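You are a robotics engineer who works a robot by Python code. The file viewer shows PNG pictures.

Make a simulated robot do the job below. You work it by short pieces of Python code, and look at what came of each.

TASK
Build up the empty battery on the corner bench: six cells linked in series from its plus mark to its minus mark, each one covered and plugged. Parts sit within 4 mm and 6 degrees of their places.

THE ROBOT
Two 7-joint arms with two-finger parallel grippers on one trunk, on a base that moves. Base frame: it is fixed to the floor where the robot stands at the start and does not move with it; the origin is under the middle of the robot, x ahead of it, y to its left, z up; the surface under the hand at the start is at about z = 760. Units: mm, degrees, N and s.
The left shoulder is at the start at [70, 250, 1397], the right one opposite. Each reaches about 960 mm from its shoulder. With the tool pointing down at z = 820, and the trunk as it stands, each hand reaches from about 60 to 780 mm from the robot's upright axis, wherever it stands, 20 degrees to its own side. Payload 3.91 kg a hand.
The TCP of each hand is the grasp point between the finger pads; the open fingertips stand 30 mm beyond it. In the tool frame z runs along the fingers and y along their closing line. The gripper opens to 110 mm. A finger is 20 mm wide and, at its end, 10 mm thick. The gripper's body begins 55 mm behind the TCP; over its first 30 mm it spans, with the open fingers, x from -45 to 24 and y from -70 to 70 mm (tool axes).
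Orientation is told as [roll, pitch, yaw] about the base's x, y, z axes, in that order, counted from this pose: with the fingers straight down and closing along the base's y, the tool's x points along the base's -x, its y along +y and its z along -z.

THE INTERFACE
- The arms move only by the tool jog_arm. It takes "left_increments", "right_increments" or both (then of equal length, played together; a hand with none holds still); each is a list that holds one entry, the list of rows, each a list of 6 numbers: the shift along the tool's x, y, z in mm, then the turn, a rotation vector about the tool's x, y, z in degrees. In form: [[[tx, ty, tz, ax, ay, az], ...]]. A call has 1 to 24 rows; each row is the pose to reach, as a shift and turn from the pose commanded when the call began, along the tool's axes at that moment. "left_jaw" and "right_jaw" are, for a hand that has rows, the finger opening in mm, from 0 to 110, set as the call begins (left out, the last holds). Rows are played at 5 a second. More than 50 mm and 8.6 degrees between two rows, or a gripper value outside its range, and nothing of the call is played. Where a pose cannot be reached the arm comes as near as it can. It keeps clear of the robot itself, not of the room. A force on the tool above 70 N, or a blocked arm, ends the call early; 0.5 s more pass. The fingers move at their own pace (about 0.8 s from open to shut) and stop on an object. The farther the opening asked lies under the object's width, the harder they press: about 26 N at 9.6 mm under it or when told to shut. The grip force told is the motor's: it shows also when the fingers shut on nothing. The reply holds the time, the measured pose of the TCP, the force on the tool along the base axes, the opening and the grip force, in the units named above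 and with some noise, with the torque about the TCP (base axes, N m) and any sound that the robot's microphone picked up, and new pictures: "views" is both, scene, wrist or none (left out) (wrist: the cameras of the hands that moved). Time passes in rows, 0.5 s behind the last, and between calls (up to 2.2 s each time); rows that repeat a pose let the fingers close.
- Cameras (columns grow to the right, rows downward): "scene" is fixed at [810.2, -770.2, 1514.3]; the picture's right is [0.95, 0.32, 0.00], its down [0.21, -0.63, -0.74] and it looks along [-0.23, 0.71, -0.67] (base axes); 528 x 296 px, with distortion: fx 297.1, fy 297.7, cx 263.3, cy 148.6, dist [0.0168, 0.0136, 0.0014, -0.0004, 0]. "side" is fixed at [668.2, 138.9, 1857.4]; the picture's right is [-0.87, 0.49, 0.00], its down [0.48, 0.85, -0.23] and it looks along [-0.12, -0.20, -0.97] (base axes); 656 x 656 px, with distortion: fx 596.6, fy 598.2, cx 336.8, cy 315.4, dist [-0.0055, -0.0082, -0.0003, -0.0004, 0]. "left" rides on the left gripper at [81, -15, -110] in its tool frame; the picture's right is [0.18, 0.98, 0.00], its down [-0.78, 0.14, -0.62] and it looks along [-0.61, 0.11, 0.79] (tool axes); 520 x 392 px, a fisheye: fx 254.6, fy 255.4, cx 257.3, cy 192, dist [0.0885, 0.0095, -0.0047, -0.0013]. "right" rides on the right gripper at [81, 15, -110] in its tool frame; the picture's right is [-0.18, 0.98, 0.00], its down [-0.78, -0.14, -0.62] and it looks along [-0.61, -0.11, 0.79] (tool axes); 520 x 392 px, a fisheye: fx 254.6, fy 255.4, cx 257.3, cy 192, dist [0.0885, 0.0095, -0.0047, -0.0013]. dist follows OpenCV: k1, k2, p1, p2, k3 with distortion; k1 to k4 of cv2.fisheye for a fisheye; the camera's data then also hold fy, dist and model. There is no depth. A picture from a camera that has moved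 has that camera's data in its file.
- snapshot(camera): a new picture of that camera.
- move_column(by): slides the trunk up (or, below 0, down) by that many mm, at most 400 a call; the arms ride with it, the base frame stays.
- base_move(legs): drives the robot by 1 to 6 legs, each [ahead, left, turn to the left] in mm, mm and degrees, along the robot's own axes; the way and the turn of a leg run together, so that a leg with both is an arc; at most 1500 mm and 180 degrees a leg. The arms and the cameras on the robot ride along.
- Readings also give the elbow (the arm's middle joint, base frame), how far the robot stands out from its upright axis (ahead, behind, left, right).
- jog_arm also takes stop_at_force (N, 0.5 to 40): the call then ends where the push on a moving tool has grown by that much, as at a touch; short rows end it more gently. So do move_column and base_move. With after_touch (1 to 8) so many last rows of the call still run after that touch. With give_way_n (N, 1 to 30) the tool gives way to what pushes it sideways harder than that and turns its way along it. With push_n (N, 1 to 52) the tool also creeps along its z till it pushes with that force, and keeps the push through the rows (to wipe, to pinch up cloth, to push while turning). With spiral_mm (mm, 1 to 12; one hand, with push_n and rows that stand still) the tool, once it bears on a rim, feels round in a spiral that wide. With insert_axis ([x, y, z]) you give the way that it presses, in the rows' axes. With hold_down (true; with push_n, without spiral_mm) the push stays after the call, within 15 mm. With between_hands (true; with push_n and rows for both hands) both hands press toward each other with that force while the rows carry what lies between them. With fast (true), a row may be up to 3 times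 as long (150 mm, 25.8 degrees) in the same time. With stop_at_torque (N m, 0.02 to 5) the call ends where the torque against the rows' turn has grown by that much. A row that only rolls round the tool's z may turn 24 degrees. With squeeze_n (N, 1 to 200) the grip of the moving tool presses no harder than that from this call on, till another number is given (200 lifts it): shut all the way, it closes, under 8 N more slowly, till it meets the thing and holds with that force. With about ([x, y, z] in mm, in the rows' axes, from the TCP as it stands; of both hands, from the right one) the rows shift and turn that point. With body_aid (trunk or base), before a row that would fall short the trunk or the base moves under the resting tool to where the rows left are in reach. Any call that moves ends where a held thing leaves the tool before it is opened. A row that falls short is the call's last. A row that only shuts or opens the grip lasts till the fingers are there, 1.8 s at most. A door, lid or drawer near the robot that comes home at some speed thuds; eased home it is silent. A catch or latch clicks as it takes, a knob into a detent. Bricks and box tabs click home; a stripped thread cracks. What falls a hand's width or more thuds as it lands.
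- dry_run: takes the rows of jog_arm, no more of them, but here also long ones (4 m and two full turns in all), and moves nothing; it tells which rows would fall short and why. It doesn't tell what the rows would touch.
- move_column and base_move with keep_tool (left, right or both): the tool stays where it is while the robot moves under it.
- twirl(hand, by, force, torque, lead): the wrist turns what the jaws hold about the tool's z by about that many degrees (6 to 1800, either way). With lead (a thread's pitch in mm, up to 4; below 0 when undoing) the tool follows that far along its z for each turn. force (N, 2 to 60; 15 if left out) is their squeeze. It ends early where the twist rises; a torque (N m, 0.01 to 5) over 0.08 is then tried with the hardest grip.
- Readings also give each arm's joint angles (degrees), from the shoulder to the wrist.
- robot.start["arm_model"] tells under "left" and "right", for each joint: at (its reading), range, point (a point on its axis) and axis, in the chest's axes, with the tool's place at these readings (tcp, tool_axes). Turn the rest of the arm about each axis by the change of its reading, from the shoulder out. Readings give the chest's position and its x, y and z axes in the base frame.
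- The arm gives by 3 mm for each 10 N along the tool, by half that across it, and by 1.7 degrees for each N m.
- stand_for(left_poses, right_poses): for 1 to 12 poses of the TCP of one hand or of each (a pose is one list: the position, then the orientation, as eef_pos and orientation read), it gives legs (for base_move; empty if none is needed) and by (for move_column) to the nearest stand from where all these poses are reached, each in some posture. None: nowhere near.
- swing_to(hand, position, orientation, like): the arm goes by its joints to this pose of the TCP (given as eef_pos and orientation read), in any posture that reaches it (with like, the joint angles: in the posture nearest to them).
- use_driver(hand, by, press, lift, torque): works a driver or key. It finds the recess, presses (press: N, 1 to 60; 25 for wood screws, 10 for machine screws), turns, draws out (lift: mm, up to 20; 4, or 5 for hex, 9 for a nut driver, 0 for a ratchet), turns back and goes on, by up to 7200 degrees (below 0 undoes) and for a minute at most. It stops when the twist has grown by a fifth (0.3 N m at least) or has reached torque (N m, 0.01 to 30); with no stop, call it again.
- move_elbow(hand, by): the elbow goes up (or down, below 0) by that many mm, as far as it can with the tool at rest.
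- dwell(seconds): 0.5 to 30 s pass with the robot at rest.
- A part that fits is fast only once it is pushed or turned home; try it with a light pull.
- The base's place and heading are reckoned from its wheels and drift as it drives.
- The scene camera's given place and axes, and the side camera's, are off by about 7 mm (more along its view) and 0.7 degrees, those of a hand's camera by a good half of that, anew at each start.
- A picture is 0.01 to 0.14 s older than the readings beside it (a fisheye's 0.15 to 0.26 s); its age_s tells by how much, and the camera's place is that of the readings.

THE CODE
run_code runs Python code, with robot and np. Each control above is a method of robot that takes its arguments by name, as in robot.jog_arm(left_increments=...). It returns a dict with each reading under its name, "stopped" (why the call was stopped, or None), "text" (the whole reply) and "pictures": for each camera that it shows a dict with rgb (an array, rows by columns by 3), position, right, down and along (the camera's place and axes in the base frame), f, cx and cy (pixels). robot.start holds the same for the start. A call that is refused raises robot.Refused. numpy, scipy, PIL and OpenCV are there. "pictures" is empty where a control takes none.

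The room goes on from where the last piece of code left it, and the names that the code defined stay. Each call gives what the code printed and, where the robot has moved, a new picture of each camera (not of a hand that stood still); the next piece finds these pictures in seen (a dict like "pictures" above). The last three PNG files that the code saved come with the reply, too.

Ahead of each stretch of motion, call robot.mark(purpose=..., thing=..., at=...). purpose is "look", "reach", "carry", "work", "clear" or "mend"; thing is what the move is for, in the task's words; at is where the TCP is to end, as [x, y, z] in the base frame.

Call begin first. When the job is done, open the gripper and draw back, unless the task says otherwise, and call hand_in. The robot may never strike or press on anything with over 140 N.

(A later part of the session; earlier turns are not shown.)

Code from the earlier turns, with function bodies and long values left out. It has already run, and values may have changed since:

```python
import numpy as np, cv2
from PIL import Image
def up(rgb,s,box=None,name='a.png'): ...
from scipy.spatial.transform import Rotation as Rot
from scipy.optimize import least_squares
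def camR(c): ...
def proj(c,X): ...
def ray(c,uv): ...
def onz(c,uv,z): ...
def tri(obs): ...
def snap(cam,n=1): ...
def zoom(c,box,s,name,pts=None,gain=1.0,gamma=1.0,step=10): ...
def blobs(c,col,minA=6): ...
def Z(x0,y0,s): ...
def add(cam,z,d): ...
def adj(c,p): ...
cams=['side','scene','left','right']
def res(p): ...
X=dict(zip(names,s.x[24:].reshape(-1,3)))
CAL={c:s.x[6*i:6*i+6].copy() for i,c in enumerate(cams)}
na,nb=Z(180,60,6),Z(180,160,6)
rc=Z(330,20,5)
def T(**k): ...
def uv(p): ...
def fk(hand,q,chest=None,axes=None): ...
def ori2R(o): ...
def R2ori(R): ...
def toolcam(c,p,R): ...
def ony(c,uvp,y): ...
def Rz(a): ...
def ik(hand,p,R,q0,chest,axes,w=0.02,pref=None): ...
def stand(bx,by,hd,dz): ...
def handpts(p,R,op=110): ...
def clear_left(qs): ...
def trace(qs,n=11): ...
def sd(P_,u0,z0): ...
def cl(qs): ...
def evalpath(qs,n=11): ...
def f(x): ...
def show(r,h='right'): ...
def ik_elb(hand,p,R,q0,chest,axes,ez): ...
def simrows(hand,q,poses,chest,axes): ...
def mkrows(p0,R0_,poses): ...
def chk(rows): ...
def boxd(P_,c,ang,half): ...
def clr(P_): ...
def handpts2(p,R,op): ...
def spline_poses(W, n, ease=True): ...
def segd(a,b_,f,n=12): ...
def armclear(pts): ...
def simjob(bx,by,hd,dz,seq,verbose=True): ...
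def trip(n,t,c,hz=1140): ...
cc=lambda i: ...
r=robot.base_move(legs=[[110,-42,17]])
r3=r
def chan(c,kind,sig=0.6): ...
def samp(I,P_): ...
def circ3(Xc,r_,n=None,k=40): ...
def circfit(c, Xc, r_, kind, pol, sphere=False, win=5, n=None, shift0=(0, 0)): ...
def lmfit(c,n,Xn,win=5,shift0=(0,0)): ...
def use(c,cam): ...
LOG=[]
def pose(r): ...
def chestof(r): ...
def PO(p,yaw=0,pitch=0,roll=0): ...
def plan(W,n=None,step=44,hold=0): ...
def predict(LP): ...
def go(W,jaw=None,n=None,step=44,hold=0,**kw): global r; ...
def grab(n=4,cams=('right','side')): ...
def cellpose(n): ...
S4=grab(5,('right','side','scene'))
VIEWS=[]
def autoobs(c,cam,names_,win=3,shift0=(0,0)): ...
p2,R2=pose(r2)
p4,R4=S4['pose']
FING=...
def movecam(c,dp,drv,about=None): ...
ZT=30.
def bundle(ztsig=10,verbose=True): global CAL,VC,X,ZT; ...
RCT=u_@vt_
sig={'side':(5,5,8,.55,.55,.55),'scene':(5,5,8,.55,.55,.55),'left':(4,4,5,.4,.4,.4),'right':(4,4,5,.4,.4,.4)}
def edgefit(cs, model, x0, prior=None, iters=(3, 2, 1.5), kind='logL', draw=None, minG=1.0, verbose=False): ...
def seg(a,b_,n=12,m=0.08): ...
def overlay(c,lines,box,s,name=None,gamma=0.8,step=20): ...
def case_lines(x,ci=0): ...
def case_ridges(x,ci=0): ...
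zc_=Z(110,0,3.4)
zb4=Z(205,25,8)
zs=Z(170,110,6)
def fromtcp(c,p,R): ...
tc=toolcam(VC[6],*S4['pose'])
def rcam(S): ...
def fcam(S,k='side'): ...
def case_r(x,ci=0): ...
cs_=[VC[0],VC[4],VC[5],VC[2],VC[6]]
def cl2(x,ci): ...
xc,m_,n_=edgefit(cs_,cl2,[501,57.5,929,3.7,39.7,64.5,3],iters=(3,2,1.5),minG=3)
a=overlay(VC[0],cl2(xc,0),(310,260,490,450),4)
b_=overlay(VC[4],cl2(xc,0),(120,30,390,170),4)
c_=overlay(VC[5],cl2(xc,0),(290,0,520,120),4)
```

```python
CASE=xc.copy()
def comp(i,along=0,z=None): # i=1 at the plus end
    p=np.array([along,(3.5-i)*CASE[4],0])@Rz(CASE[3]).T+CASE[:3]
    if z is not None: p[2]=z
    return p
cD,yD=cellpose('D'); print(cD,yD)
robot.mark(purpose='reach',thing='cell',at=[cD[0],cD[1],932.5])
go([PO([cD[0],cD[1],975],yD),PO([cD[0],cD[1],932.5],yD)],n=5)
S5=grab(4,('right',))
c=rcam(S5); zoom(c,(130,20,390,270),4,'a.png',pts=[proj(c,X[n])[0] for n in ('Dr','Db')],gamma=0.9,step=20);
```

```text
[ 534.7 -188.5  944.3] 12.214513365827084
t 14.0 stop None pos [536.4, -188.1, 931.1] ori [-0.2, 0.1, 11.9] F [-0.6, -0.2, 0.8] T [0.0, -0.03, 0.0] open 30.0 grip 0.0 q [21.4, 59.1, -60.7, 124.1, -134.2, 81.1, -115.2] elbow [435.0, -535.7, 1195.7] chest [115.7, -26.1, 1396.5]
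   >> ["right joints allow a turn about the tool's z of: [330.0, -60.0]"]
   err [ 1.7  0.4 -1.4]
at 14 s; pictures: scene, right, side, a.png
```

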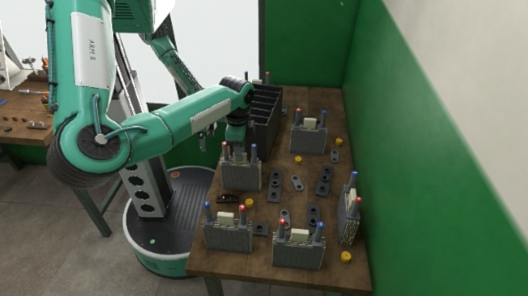

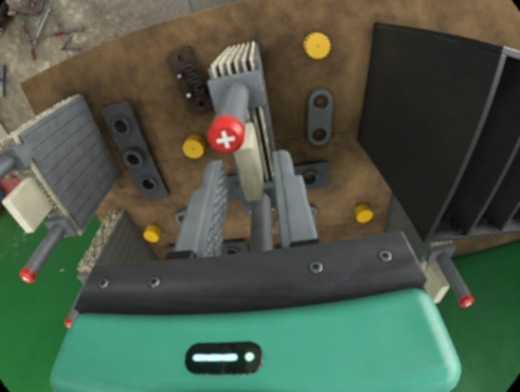

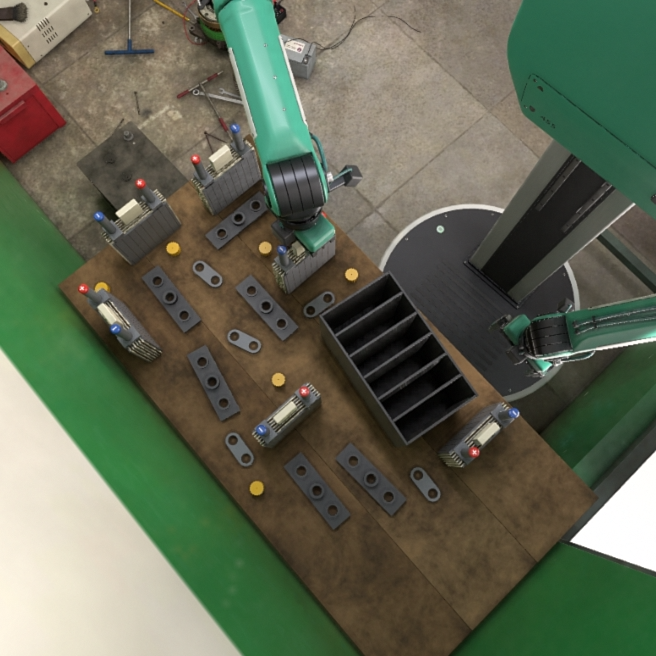

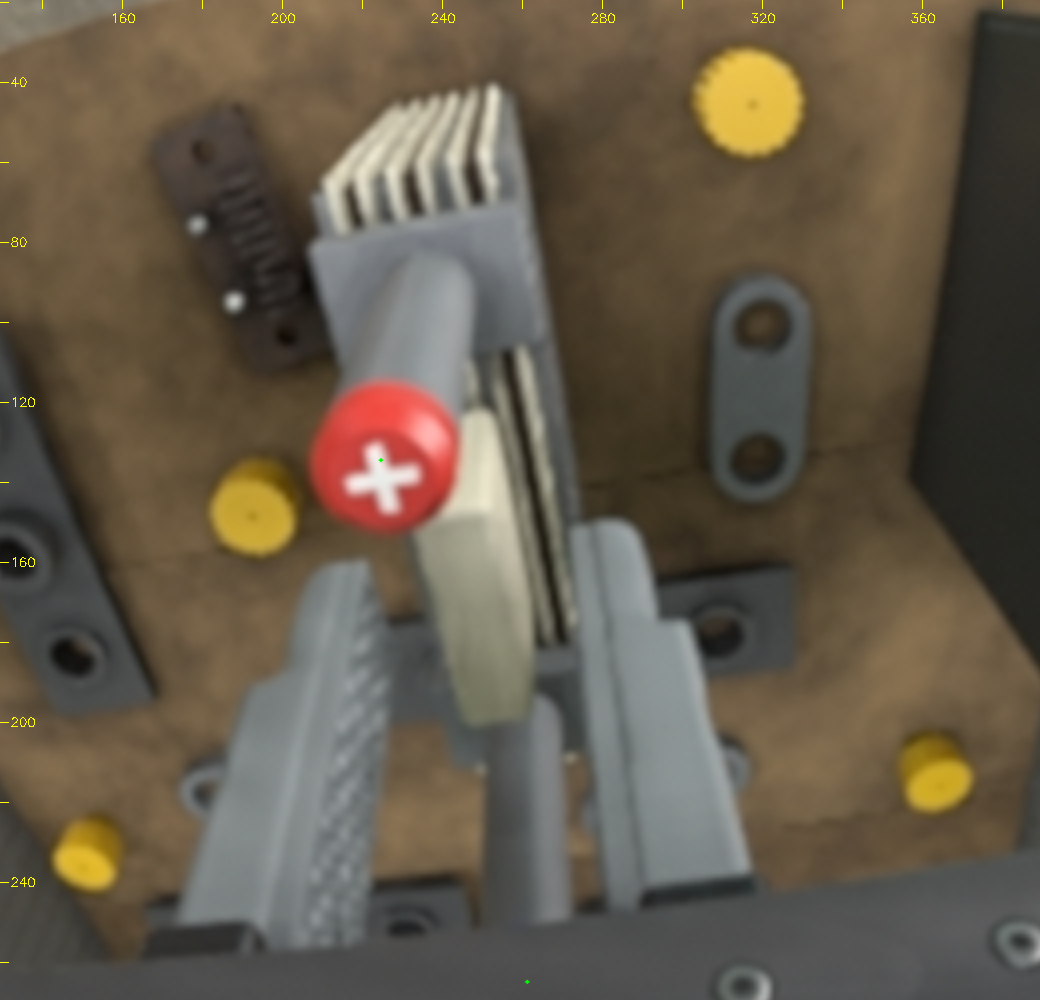

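```python
CMD=[*pose(r)]
def plan(W,n=None,step=44,hold=0):
    p,R=CMD; W=[(p,R)]+list(W)
    k=n or 2
    while True:
        LP=spline_poses(W,k); rows=mkrows(p,R,LP); d,a=chk(rows)
        if (d<=step and a<=8.3) or k>=24-hold: break
        k+=1
    assert d<=49.9 and a<=8.55,(d,a)
    return LP,rows+[rows[-1]]*hold
def report():
    LOG.append({k:v for k,v in r.items() if k!='pictures'})
    print('t',r['time'],'stop',r['stopped'],'pos',r['right_eef_pos'],'ori',r['right_orientation'],'F',r['right_force'],'T',r['right_torque'],'open',r['right_opening'],'grip',r['right_gripper_force'],'q',np.round(r['right_joint angles']).astype(int).tolist(),'elbow',np.round(r['right_elbow']).astype(int).tolist(),'chz',r['chest position'][2])
    extra=[l for l in r['text'].splitlines() if not l.startswith(('time','left_','right_','trunk travel','robot x','stands out','chest','stops so far','right joints allow'))]
    if extra: print('   >>',extra)
def go(W,jaw=None,n=None,step=44,hold=0,**kw):
    global r
    LP,rows=plan(W,n,step,hold)
    if jaw is not None: kw['right_jaw']=jaw
    r=robot.jog_arm(right_increments=[rows],**kw); report()
    if r['stopped'] is None and 'push_n' not in kw: CMD[0],CMD[1]=W[-1][0].copy(),W[-1][1].copy()
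    else: CMD[0],CMD[1]=pose(r)
    print('   meas-target',(pose(r)[0]-W[-1][0]).round(1))
    return r
def jaw(w,rows=1,**kw):
    global r
    r=robot.jog_arm(right_increments=[[[0]*6]*rows],right_jaw=w,**kw); report(); return r
jaw(0)
S6=grab(4,('right',))
c=rcam(S6); zoom(c,(130,20,390,270),4,'a.png',pts=[proj(c,X[n])[0] for n in ('Dr','Db')],gamma=0.9,step=20);
```

```text
t 14.8 stop None pos [536.3, -188.5, 931.0] ori [-0.2, -0.2, 12.1] F [-0.4, -0.2, 0.9] T [0.06, -0.04, 0.06] open 11.8 grip 25.7 q [21, 59, -61, 124, -134, 81, -115] elbow [438, -538, 1198] chz 1396.5
at 15 s; pictures: scene, right, side, a.png
```

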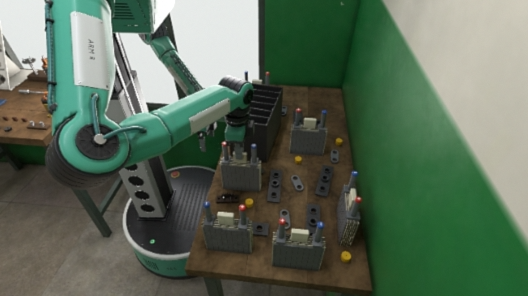

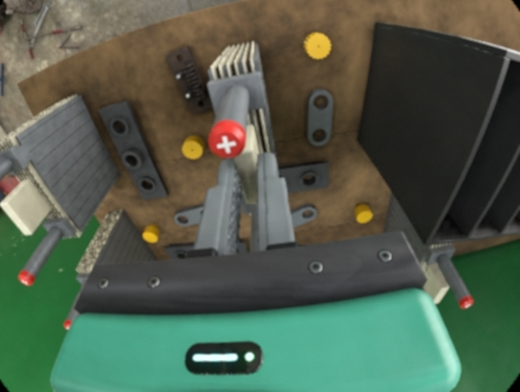

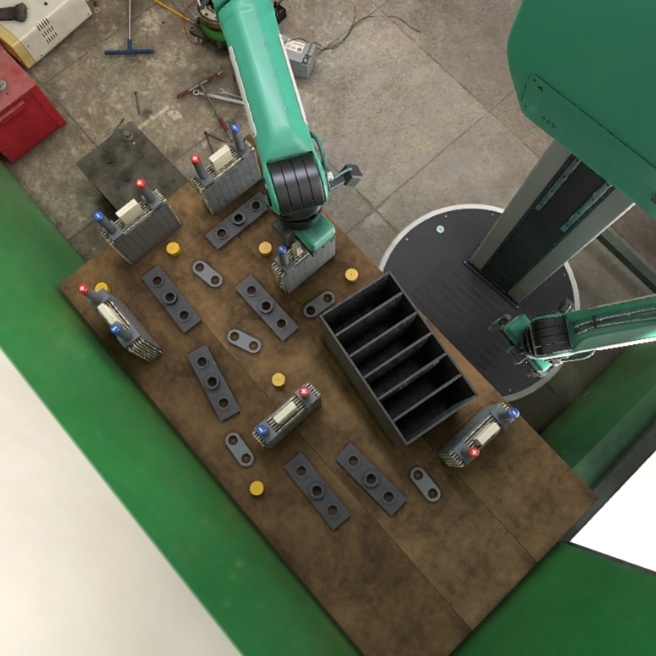

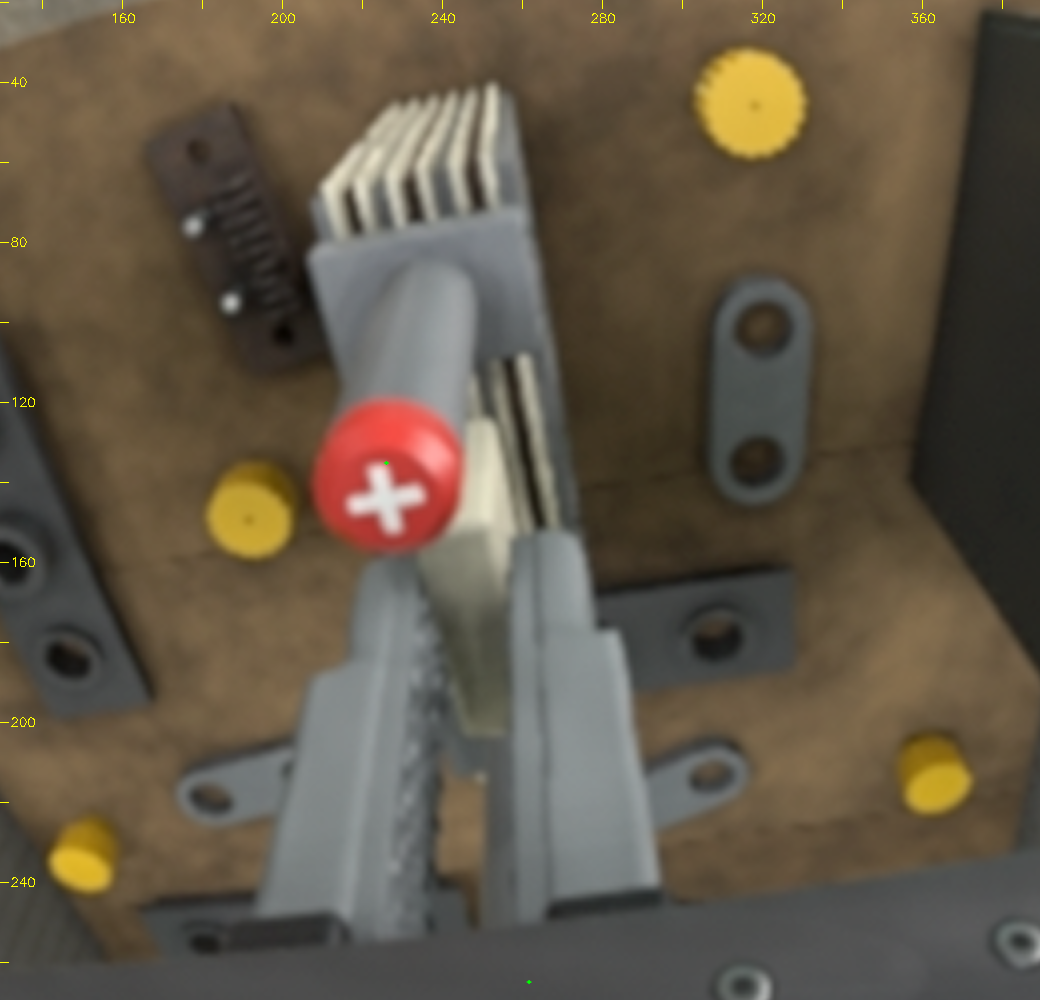

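```python
import inspect
def use(c,cam): return adj({k:v for k,v in c.items() if not isinstance(k,tuple)},CAL[cam])
def addview(S,names_,win=3,loose=False,shift0=(0,0)):
    c=fromtcp(S['right'],*S['pose']); VIEWS.append(dict(cam='right',c=c,pre=False,obs=autoobs(c,'right',names_,win,shift0),loose=loose))
def bundle(ztsig=0.3,verbose=True):
    global X,CAL,ZT,VC
    nm=sorted(set(n for v in VIEWS for n in v['obs'])); hv=[i for i,v in enumerate(VIEWS) if v['cam'] in('left','right')]
    x0=np.r_[np.concatenate([CAL[c] for c in cams]),0,0,0,ZT,np.zeros(6*len(hv)),np.array([X[n] for n in nm]).ravel()]
    VS=np.array([[3,3,3,.25,.25,.25] if VIEWS[i].get('loose') else [.4,.4,.4,.1,.1,.1] for i in hv])
    def unpack(x): return {c:x[6*i:6*i+6] for i,c in enumerate(cams)},x[24:27],x[27],x[28:28+6*len(hv)].reshape(-1,6),x[28+6*len(hv):].reshape(-1,3)
    def vcam(i,cal,od,vn):
        v=VIEWS[i]; c=adj(v['c'],cal[v['cam']])
        if i in hv: k=hv.index(i); c=movecam(c,vn[k,:3],vn[k,3:],c['position']+130*c['along'])
        if v['pre']: c=movecam(c,np.r_[od[:2],0],[0,0,od[2]],np.zeros(3))
        return c
    IDX=[[nm.index(n) for n in v['obs']] for v in VIEWS]; OBS=[np.array(list(v['obs'].values())) for v in VIEWS]
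    WT=[np.array([0.5 if n[0] in 'ABCDEF' else 0.25 for n in v['obs']])[:,None] for v in VIEWS]
    def res(x,det=False):
        cal,od,zt,vn,XX=unpack(x); out=[]
        for i,v in enumerate(VIEWS):
            e=proj(vcam(i,cal,od,vn),XX[IDX[i]])-OBS[i]; out.append((e/WT[i]).ravel())
            if det: print(i,v['cam'],'rms',np.sqrt((e**2).mean()).round(2),{n:q.round(1).tolist() for n,q in zip(v['obs'],e) if np.abs(q).max()>0.65})
        for c,cam,(p,R),pre,t,px,s_ in FING:
            Pw=p+R@np.array([t[0],t[1],zt+t[2]])
            if cam!='right' and pre: Pw=Rz(od[2])@Pw+np.r_[od[:2],0]
            if cam=='right': c=fromtcp(c,p,R)
            e=proj(adj(c,cal[cam]),Pw)[0]-px; out.append(e/s_)
        for c in cams: out.append(cal[c]/np.array(sig[c]))
        out+= [od/[2,2,.2],[(zt-30)/ztsig],(vn/VS).ravel()]
        for grp in ([n for n in nm if n[0] in 'ABCDEF'],[n for n in nm if n[0]=='P'],[n for n in nm if n[0]=='L'],[n for n in nm if n[0]=='K' and n[2]!='m'],[n for n in nm if n[0]=='K' and n[2]=='m']):
            z=XX[[nm.index(n) for n in grp],2]; out.append((z-z.mean())/0.2)
        return np.concatenate(out)
    s=least_squares(res,x0,loss='soft_l1',x_scale='jac',max_nfev=25)
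    cal,od,zt,vn,XX=unpack(s.x); res(s.x,verbose)
    CAL={c:cal[c].copy() for c in cams}; ZT=zt; X.update(dict(zip(nm,XX))); VC=[vcam(i,cal,od,vn) for i in range(len(VIEWS))]
    sdv=np.sqrt(np.diag(np.linalg.inv(s.jac.T@s.jac)))
    with np.printoptions(precision=2): print('CAL',CAL['right'],CAL['side'],'odo',od,'\nvn',vn,'\nsd right',sdv[18:24],'sd X',sdv[28+6*len(hv):].reshape(-1,3).mean(0))
    print('z',[round(X[n][2],1) for n in('Ar','P1','L1a','K1a','K1m')],'post spacing',np.mean([np.linalg.norm(X[k+'r']-X[k+'b']) for k in 'ABCDEF']).round(2),'link',np.mean([np.linalg.norm(X['L%da'%k]-X['L%db'%k]) for k in range(1,6)]).round(2))
for i in (4,5,6): VIEWS[i]['loose']=True
FING=[f_[:6]+(f_[6]*(3 if f_[0] is S4['scene'] else 1),) for f_ in FING]
addview(S6,'P1 P2 P3 P4 L3a L3b K1a K1m K1b K3b L1a L2b Ar Er'.split())
bundle()
print(toolcam(rcam(S6),*S6['pose'])['position'])
```

```text
0 side rms 0.12 {}
1 scene rms 0.2 {}
2 right rms 0.24 {'P3': [0.2, 0.7], 'K2m': [0.9, 0.1]}
3 left rms 0.06 {}
4 left rms 0.1 {}
5 right rms 0.14 {}
6 right rms 0.18 {}
7 right rms 0.09 {}
CAL [ 3.32 -6.09  1.   -0.16 -0.51  0.04] [ 2.41  4.88  0.91  0.21 -0.44 -0.15] odo [0.29 0.77 0.08] 
vn [[ 0.06  0.    0.02  0.02  0.01 -0.01]
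 [-0.01 -0.01  0.02 -0.03  0.   -0.01]
 [ 1.53 -2.   -1.62  0.05  0.02  0.15]
 [ 2.35  0.15 -1.41 -0.1   0.03  0.01]
 [ 1.95 -0.08 -0.49  0.1  -0.04 -0.  ]
 [-0.11 -0.02  0.22 -0.01 -0.01  0.  ]] 
sd right [0.46 0.43 0.71 0.12 0.15 0.14] sd X [1.31 1.18 1.24]
z [np.float64(943.5), np.float64(783.5), np.float64(768.6), np.float64(775.1), np.float64(780.7)] post spacing 85.84 link 39.73
[  84.5   19.  -105.5]
at 15 s; pictures: none, as the robot has not moved
```

```python
cs_=[VC[0],VC[4],VC[5],VC[2],VC[6]]
CASE,m_,n_=edgefit(cs_,cl2,CASE,iters=(3,2,1.5),minG=3); print(np.round(CASE,2).tolist(),m_,n_)
t=comp(5,1.7,1112); print(t)
W=[PO([536.4,-187,1000],12),PO([535,-165,1078],10),PO([525,-105,1122],7),PO([t[0]+4,t[1]-30,1124],4.5),PO(t,CASE[3])]
o=predict(plan(W,hold=2,step=40)[0]); print(max(x[0][3] for x in o))
robot.mark(purpose='carry',thing='cell',at=comp(5,1.7,936).tolist())
go(W,hold=2,step=40)
S7=grab(5,('right','side','scene'))
c=rcam(S7); overlay(c,cl2(CASE,0),(130,0,390,230),4.5,'a.png');
```

```text
[501.91, 58.11, 929.69, 3.82, 39.84, 64.09, 4.91] 0.25 750
[ 507.6   -1.4 1112. ]
rows 11 ikerr 0.0 armclear 147 q [  48.   29.  -63.  130. -118.  114.  -81.] elbow [ 564. -339. 1161.]
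138.17750388013403
t 18.2 stop None pos [503.9, -1.9, 1110.7] ori [-0.2, -0.4, 3.9] F [0.5, 0.6, -14.2] T [-0.02, 0.03, -0.01] open 11.9 grip 26.3 q [64, 34, -81, 131, -111, 99, -74] elbow [610, -350, 1251] chz 1398.1
   meas-target [-3.7 -0.5 -1.3]
at 18 s; pictures: scene, right, side, a.png
```

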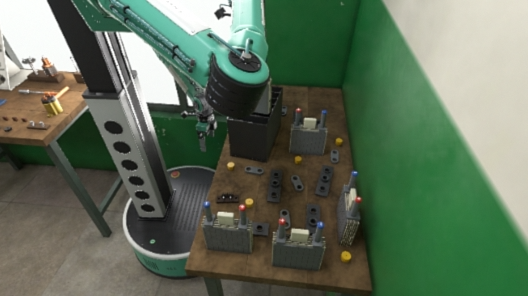

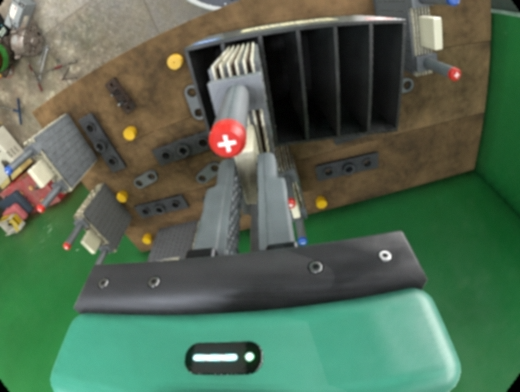

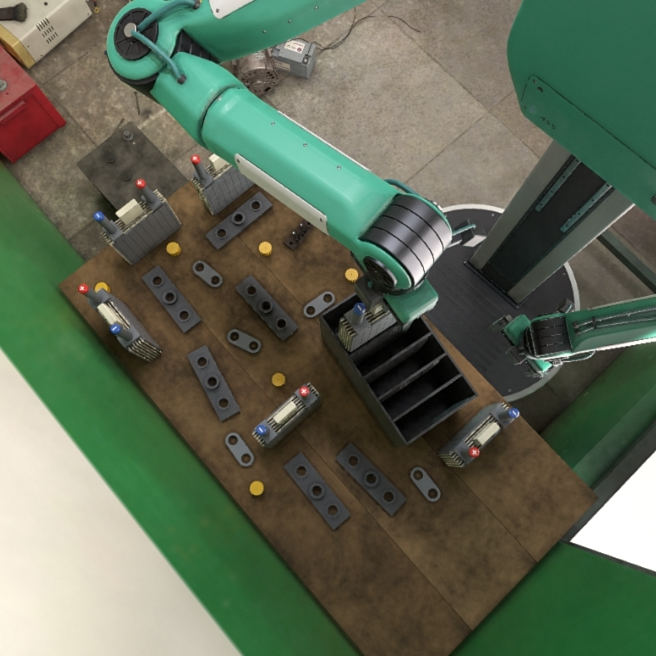

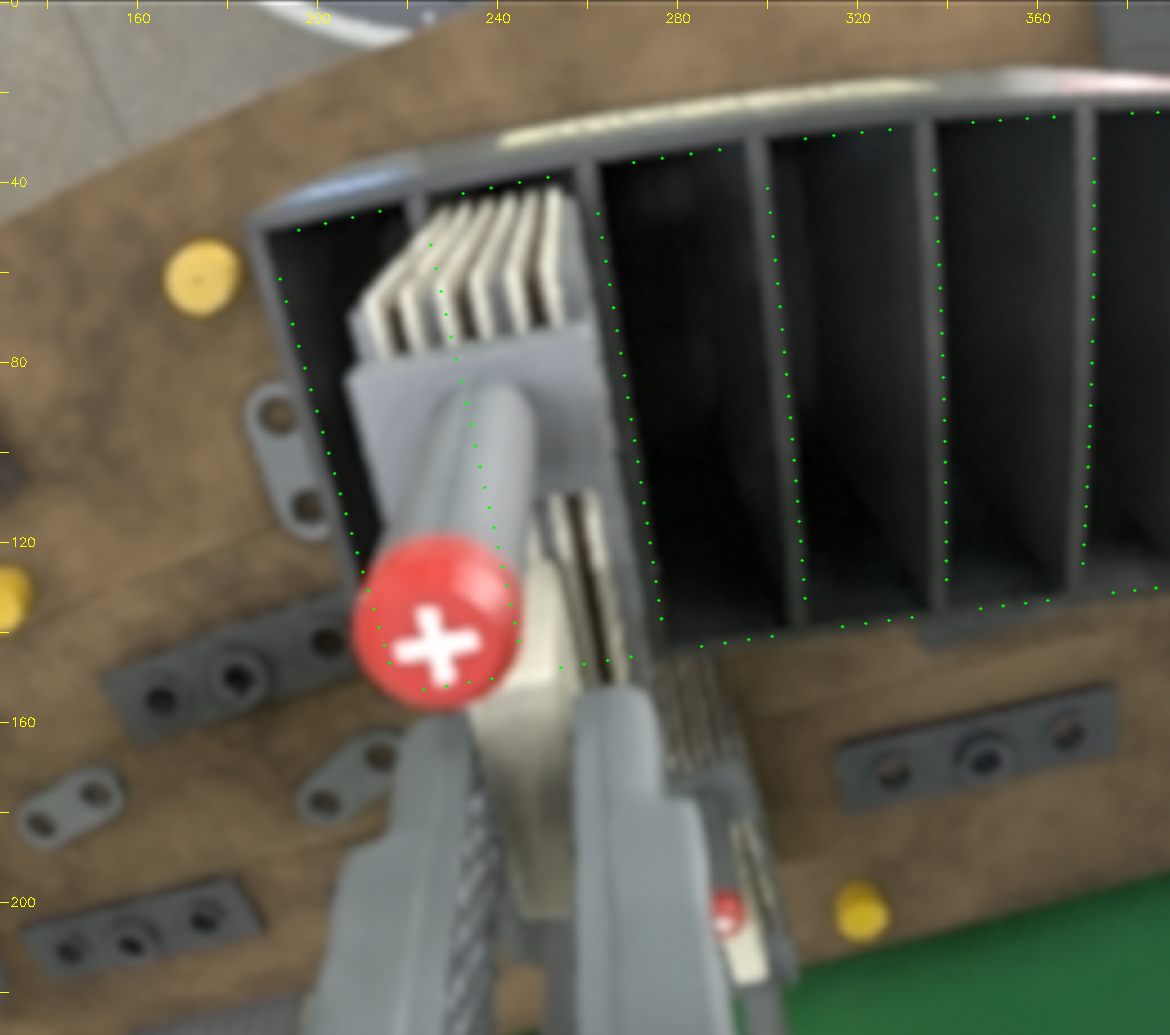

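```python
def locate(S,names_=(),usecase=True,mask=None,win=4,verbose=True,lines=None):
    c0=rcam(S); obs={}
    for n in names_:
        f_=lmfit(c0,n,X[n],win)
        if f_ is not None: obs[n]=f_[0]
    p,R=S['pose']; x=np.zeros(6)
    # move the world instead of the camera
    def Wd(x,P_): return (P_-p-x[:3])@Rot.from_rotvec(np.radians(x[3:])).as_matrix()+p
    if mask is not None: c0['mask']=mask
    ns=list(obs)
    def prior(x):
        o=[x/[3,3,3,.15,.15,.15]]
        if ns: o.append(((proj(c0,Wd(x,np.array([X[n] for n in ns])))-np.array([obs[n] for n in ns]))/0.12).ravel())
        return np.concatenate(o)
    if ns: x=least_squares(prior,x,loss='soft_l1').x
    if usecase:
        Ls=cl2(CASE,0) if lines is None else lines
        x,m_,n_=edgefit([c0],lambda x,ci:[(Wd(x,L[0]),L[1],L[2]) for L in Ls],x,prior,iters=(3,2,1.5),minG=3)
    e=prior(x)[6:].reshape(-1,2)*0.12
    if verbose: print('locate',np.round(x,2).tolist(),(m_,n_) if usecase else '',{n:q.round(1).tolist() for n,q in zip(ns,e) if np.abs(q).max()>0.5})
    Rn=Rot.from_rotvec(np.radians(x[3:])).as_matrix()@R
    S['true']=(p+x[:3],Rn); S['cam']=adj(fromtcp(S['right'],*S['true']),CAL['right']); return S['true']
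def polymask(polys):
    m=np.zeros((392,520),np.uint8)
    for P_ in polys: cv2.fillPoly(m,[np.array(P_,np.int32)],1)
    return m
BODY=[(0,392),(0,268),(80,258),(400,226),(440,228),(440,392)]
MCELL=polymask([[(223,42),(259,37),(280,150),(300,245),(190,260),(205,186),(214,155),(204,135),(203,68)],BODY])
locate(S7,'P3 P4 P2 P5 K3a K3m K3b K6a K6m K6b L1a L1b L2a L3a K2a K2m K2b K1a K1m K1b Fr Ar Ab'.split(),mask=MCELL)
print(S7['true'][0],R2ori(S7['true'][1]),'cmd',CMD[0])
z6=Z(130,20,4); p6,R6=S6['pose']; t6=toolcam(VC[7],p6,R6)
def onzt(c,uvp,z): return onz(c,uvp,z)
print('bottom corners',onz(t6,[z6(392,103),z6(514,92)],931-760.5))
t4=toolcam(VC[6],p6,R6)
print('strap',tri([(t6,z6(308,247)),(t4,zb4(158,278))]),tri([(t6,z6(528,208)),(t4,zb4(463,222))]),tri([(toolcam(VC[0],p6,R6),zs(925,793)),(t6,z6(548,350))]))
zoom(S7['right'],(200,25,280,105),12,'a.png',gamma=0.7); zoom(S7['side'],(325,285,410,370),11,'b.png',gamma=0.7);
```

```text
locate [1.17, 0.97, 1.49, 0.13, 0.01, 0.17] (0.25, 176) {'P3': [-0.8, 0.3], 'P4': [1.3, 6.7], 'K6a': [3.3, 2.4], 'K6m': [5.2, 0.3], 'K6b': [-5.9, -1.4]}
[ 505.1   -0.9 1112.2] [-0.1 -0.4  4.1] cmd [ 507.6   -1.4 1112. ]
bottom corners [[ 62.3 -13.4 170.5]
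 [ 59.3  17.3 170.5]]
strap (array([ 52.7, -17.6,  55.9]), [array([0.1, 0.1]), array([-0.1, -0.1])]) (array([53. , 16.8, 52.8]), [array([-0.6, -0.1]), array([0.4, 0.1])]) (array([31.1, 17.1, 50. ]), [array([-0.3, -0.1]), array([ 0.7, -0.5])])
at 18 s; pictures: a.png, b.png
```

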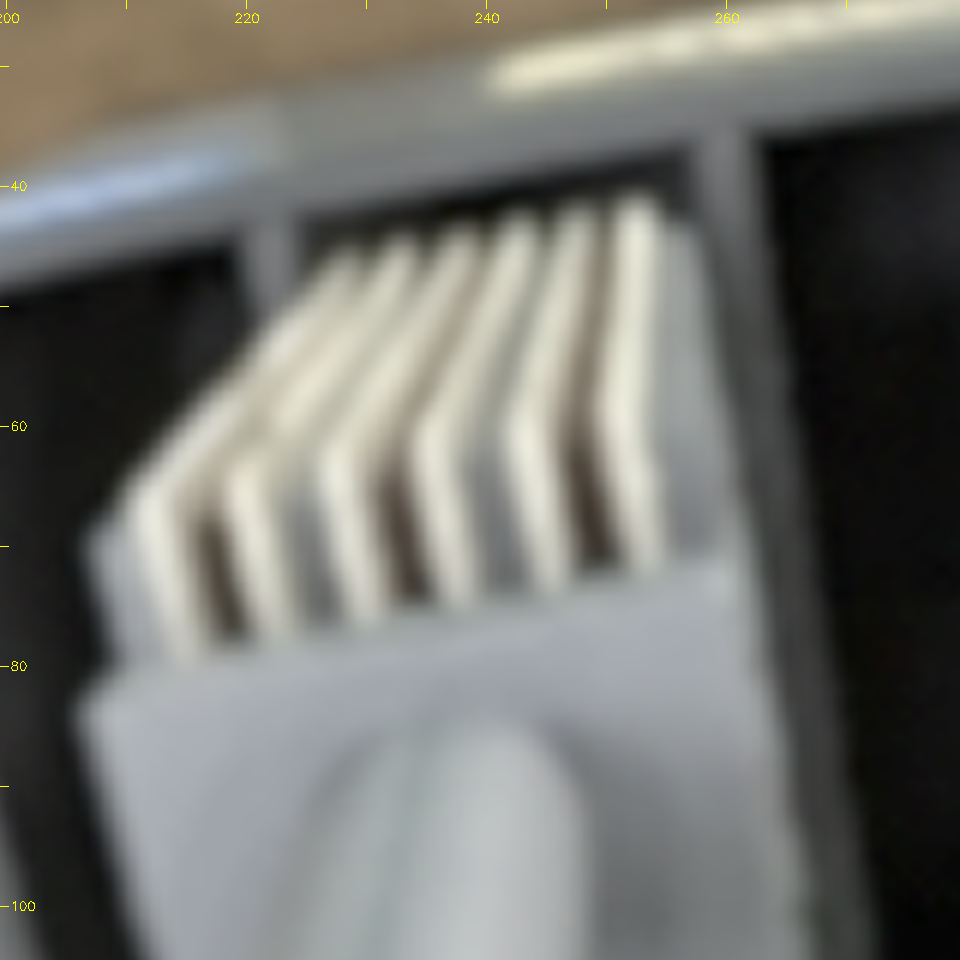

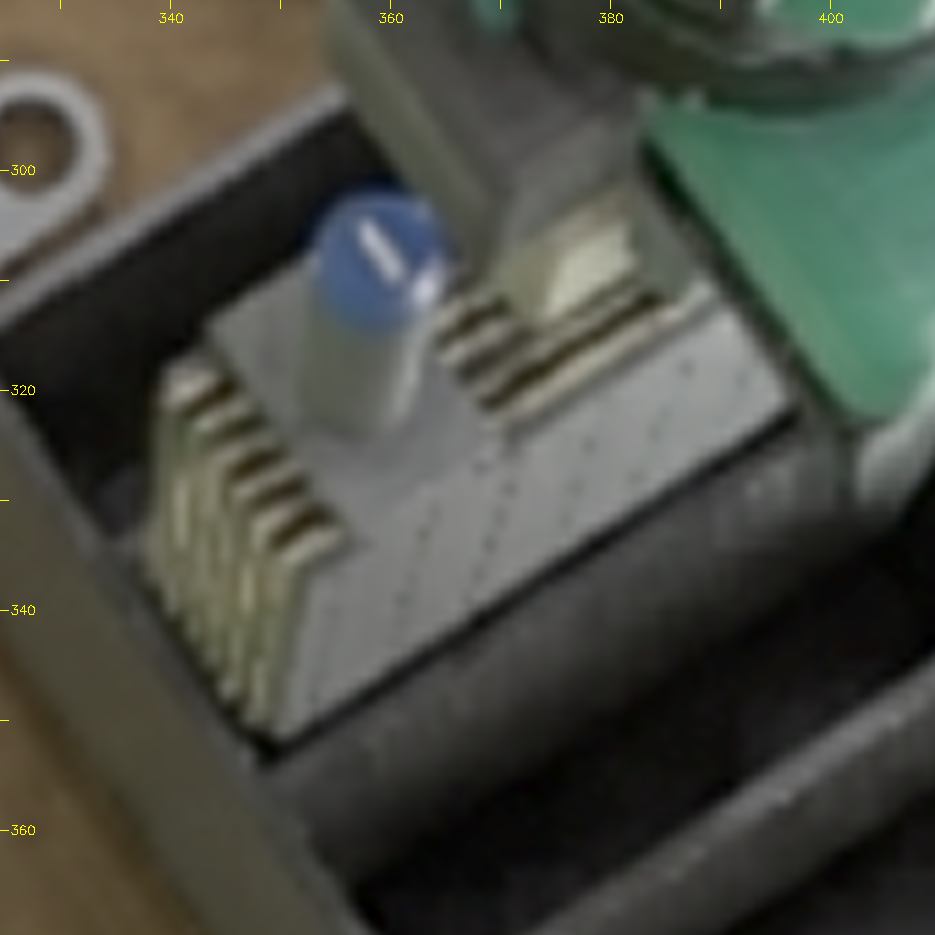

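```python
z7=Z(200,25,12); TC=toolcam(S7['cam'],*S7['true']); print(TC['position'])
bot=[z7(*p) for p in [(340,252),(400,240),(458,230),(520,213),(580,203),(635,195)]]
top=[z7(*p) for p in [(148,497),(243,475),(335,455),(430,437),(525,420),(620,405)]]
with np.printoptions(precision=2):
    B_=onz(TC,bot,171); print(B_,B_.mean(0),np.diff(B_[:,1]).mean())
    for zt_ in (58,61,64):
        T_=onz(TC,top,zt_); print(zt_,T_.mean(0),np.diff(T_[:,1]).mean())
    print('strap',[onz(TC,[z7(76,712),z7(732,560)],z) for z in (50,53)])
    print('outer plate bottom',onz(TC,[z7(692,225)],171))
    rim=onz(TC,[z7(298,222),z7(692,143),z7(240,236),z7(758,132)],S7['true'][0][2]-CASE[2]); print(rim,rim[:2].mean(0),rim[2:].mean(0))
    p_,R_=S7['true']; print('compartment centre in tool',R_.T@(comp(5)-p_),'near',R_.T@(comp(5,-64)-p_),'far',R_.T@(comp(5,64)-p_))
    f_=circfit(TC,[44,0,-13],7.5,'r',-1,True,6); print(f_)
    v=ray(TC,f_[0])[0]; print([TC['position']+v*(z-TC['position'][2])/v[2] for z in(-14,-12.5,-11)])
    sc7=fcam(S7); z8=Z(325,285,11); f2=circfit(sc7,p_+R_@[-41.3,0,-12.5],7.5,'b',-1,True,4); print(f2, R_.T@(onz(sc7,f2[0],p_[2]+12.5)[0]-p_))
    print('side: far bottom',[R_.T@(q-p_) for q in onz(sc7,[z8(150,570),z8(265,735)],p_[2]-171)])
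```

```text
[  84.5   19.  -105.5]
[[ 62.   -13.19 171.  ]
 [ 61.97  -8.02 171.  ]
 [ 61.84  -3.07 171.  ]
 [ 62.25   2.31 171.  ]
 [ 62.14   7.39 171.  ]
 [ 61.97  12.03 171.  ]] [ 62.03  -0.43 171.  ] 5.043681829262974
58 [61.14 -0.02 58.  ] 4.935672616234985
61 [60.71 -0.37 61.  ] 5.026252857950713
64 [60.29 -0.72 64.  ] 5.116833099666442
strap [array([[ 52.51, -17.14,  50.  ],
       [ 53.71,  16.62,  50.  ]]), array([[ 51.89, -17.84,  53.  ],
       [ 53.11,  16.57,  53.  ]])]
outer plate bottom [[ 58.67  16.28 171.  ]]
[[ 64.38 -17.58 182.5 ]
 [ 64.59  17.38 182.5 ]
 [ 64.25 -22.84 182.5 ]
 [ 64.55  23.16 182.5 ]] [ 64.48  -0.1  182.5 ] [ 64.4    0.16 182.5 ]
compartment centre in tool [  0.49  -0.43 182.5 ] near [ 64.49  -0.15 182.06] far [-63.5   -0.71 182.95]
(array([227.22, 137.78]), np.float64(7.550068831481262), np.float64(5.666709899902344))
[array([ 43.29,   0.37, -14.  ]), array([ 42.62,   0.06, -12.5 ]), array([ 41.94,  -0.24, -11.  ])]
(array([359.23, 308.09]), np.float64(7.745177839048187), np.float64(3.143019914627075)) [-43.54  -0.42 -12.2 ]
side: far bottom [array([-62.67, -14.53, 171.46]), array([-62.39,  14.16, 171.42])]
at 18 s; pictures: none, as the robot has not moved
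```

```python
def down(dzs,dxy=(0,0),jaw_=None,**kw):
    # vertical rows from the commanded pose; dxy is taken up in the first row
    global r
    p,R=CMD; LP=[(p+np.array([dxy[0],dxy[1],-d]),R) for d in dzs]; rows=mkrows(p,R,LP)
    if jaw_ is not None: kw['right_jaw']=jaw_
    r=robot.jog_arm(right_increments=[rows],**kw); report()
    if r['stopped'] is None and 'push_n' not in kw: CMD[0]=LP[-1][0].copy()
    else: CMD[0],CMD[1]=pose(r)
    return r
dz=[5,9,12,15,25,55,90,125,155,166]+list(np.arange(168,184.1,2))
print(len(dz))
down(dz,stop_at_force=11)
S8=grab(3,('right','side'))
zoom(S8['right'],(130,0,390,260),4,'a.png',gamma=0.8,step=20);
```

```text
19
t 27.0 stop stopped in row 17 (right hand): the force on the tool changed by as much as was asked; the commanded pose now lies on the row's line, as far along as the tool got pos [508.0, -1.3, 938.7] ori [-0.1, -0.3, 3.8] F [0.2, 1.2, -12.7] T [0.12, 0.08, -0.05] open 11.9 grip 26.2 q [52, 34, -93, 117, -130, 84, -81] elbow [570, -362, 1186] chz 1398.0
   >> ["stopped in row 17 (right hand): the force on the tool changed by as much as was asked; the commanded pose now lies on the row's line, as far along as the tool got"]
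at 27 s; pictures: scene, right, side, a.png
```

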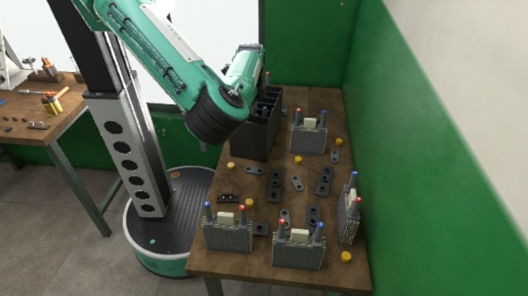

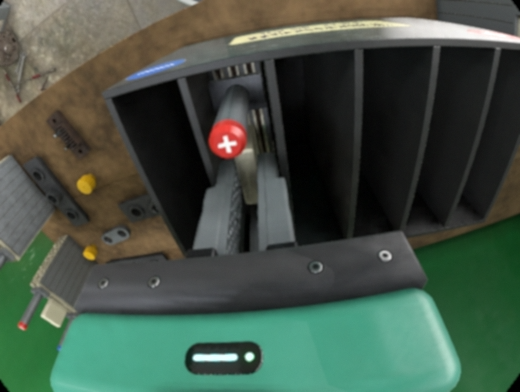

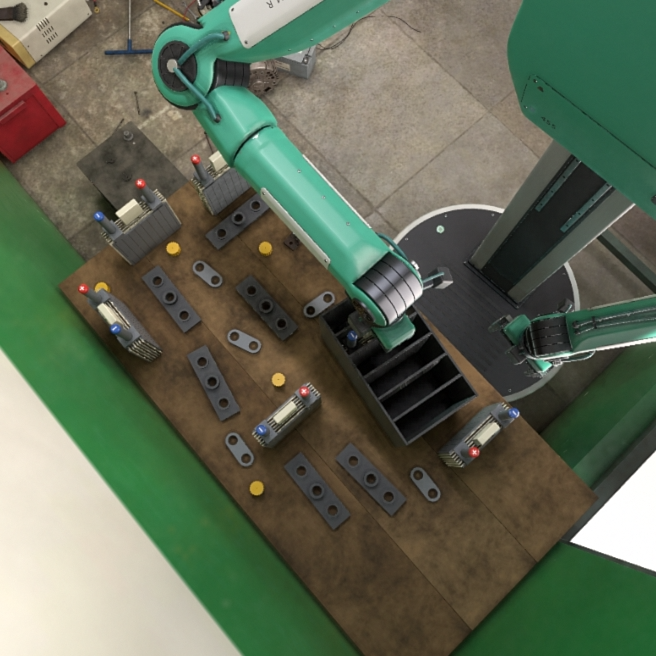

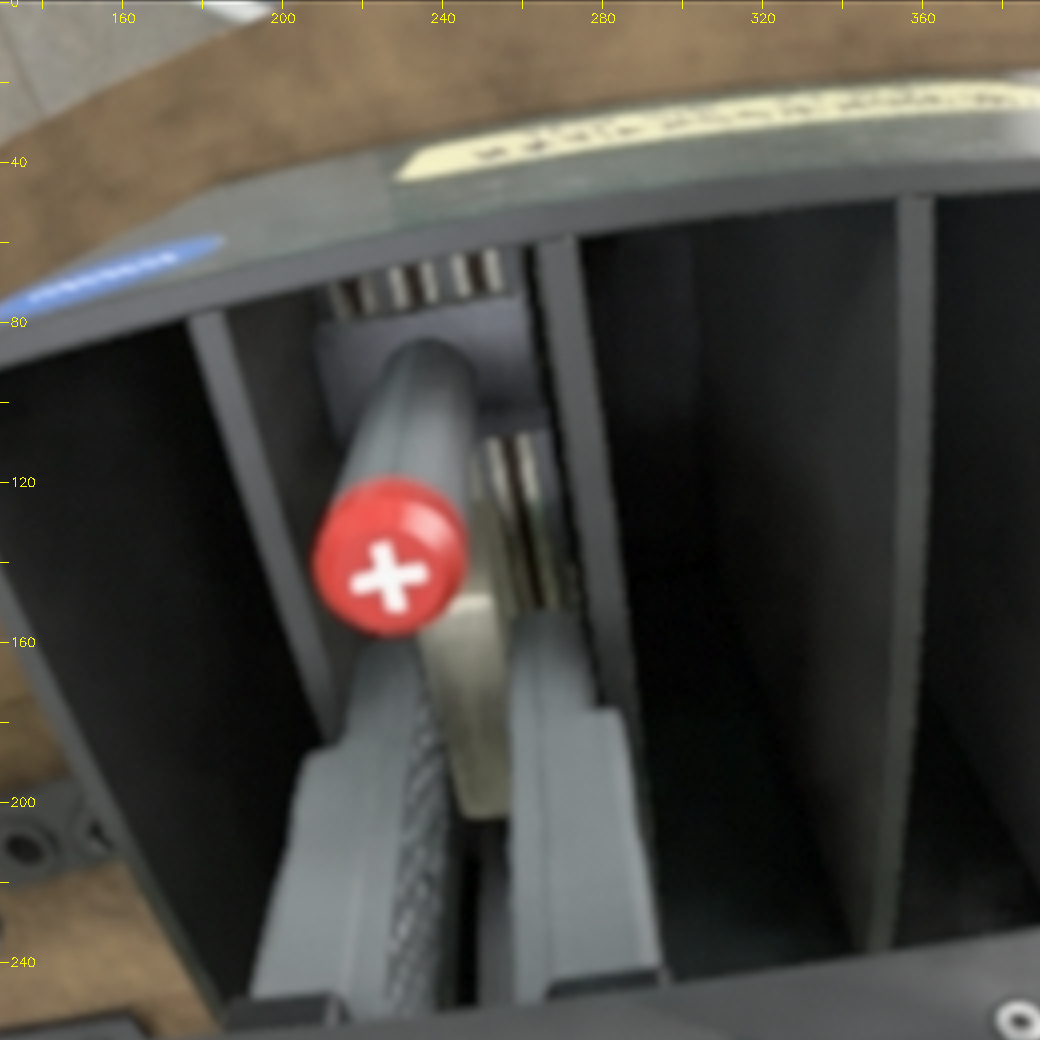

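```python
def leave(W,jaw_,up=62,step=44,hold=2,wait=1,**kw):
    # open, rise straight, then flow on through W
    global r
    p,R=CMD; W=[(p+[0,0,up*0.55],R),(p+[0,0,up],R)]+list(W)
    LP,rows=plan(W,None,step,hold+wait); rows=[[0]*6]*wait+rows[:len(rows)-wait]
    r=robot.jog_arm(right_increments=[rows],right_jaw=jaw_,**kw); report()
    if r['stopped'] is None: CMD[0],CMD[1]=W[-1][0].copy(),W[-1][1].copy()
    else: CMD[0],CMD[1]=pose(r)
    print('   meas-target',(pose(r)[0]-W[-1][0]).round(1)); return r
CMD[1]=ori2R([0,0,3.82])
cF,yF=cellpose('F'); yF=(yF+180+180)%360-180; print(cF,yF)
robot.mark(purpose='clear',thing='cell',at=[508,-1,1000])
jaw(15.2)
robot.mark(purpose='reach',thing='cell',at=[cF[0],cF[1],931])
leave([PO([490,60,1012],6),PO([cF[0],cF[1],1003],yF)],15.2,wait=0)
S9=grab(4,('right','side'))
c=rcam(S9); overlay(c,cl2(CASE,0)+[np.array([X[n] for n in X])],(0,0,420,260),2.8,'a.png'); zoom(S9['side'],(310,260,490,450),5,'b.png',gamma=0.7);
```

```text
[439.5 232.4 943.5] 12.486809986951556
t 27.6 stop None pos [506.9, -2.5, 938.6] ori [0.0, -0.3, 3.8] F [-0.2, 1.0, 0.5] T [0.01, 0.02, 0.02] open 14.5 grip 0.0 q [52, 34, -93, 117, -130, 84, -81] elbow [569, -362, 1184] chz 1397.9
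t 30.9 stop None pos [436.3, 229.9, 1002.4] ori [-0.2, -0.4, 12.5] F [-0.6, 0.2, -0.3] T [-0.01, 0.01, 0.0] open 14.6 grip 0.0 q [58, -1, -91, 96, -123, 93, -79] elbow [568, -116, 1184] chz 1398.4
   meas-target [-3.2 -2.5 -0.6]
at 31 s; pictures: scene, right, side, a.png, b.png
```

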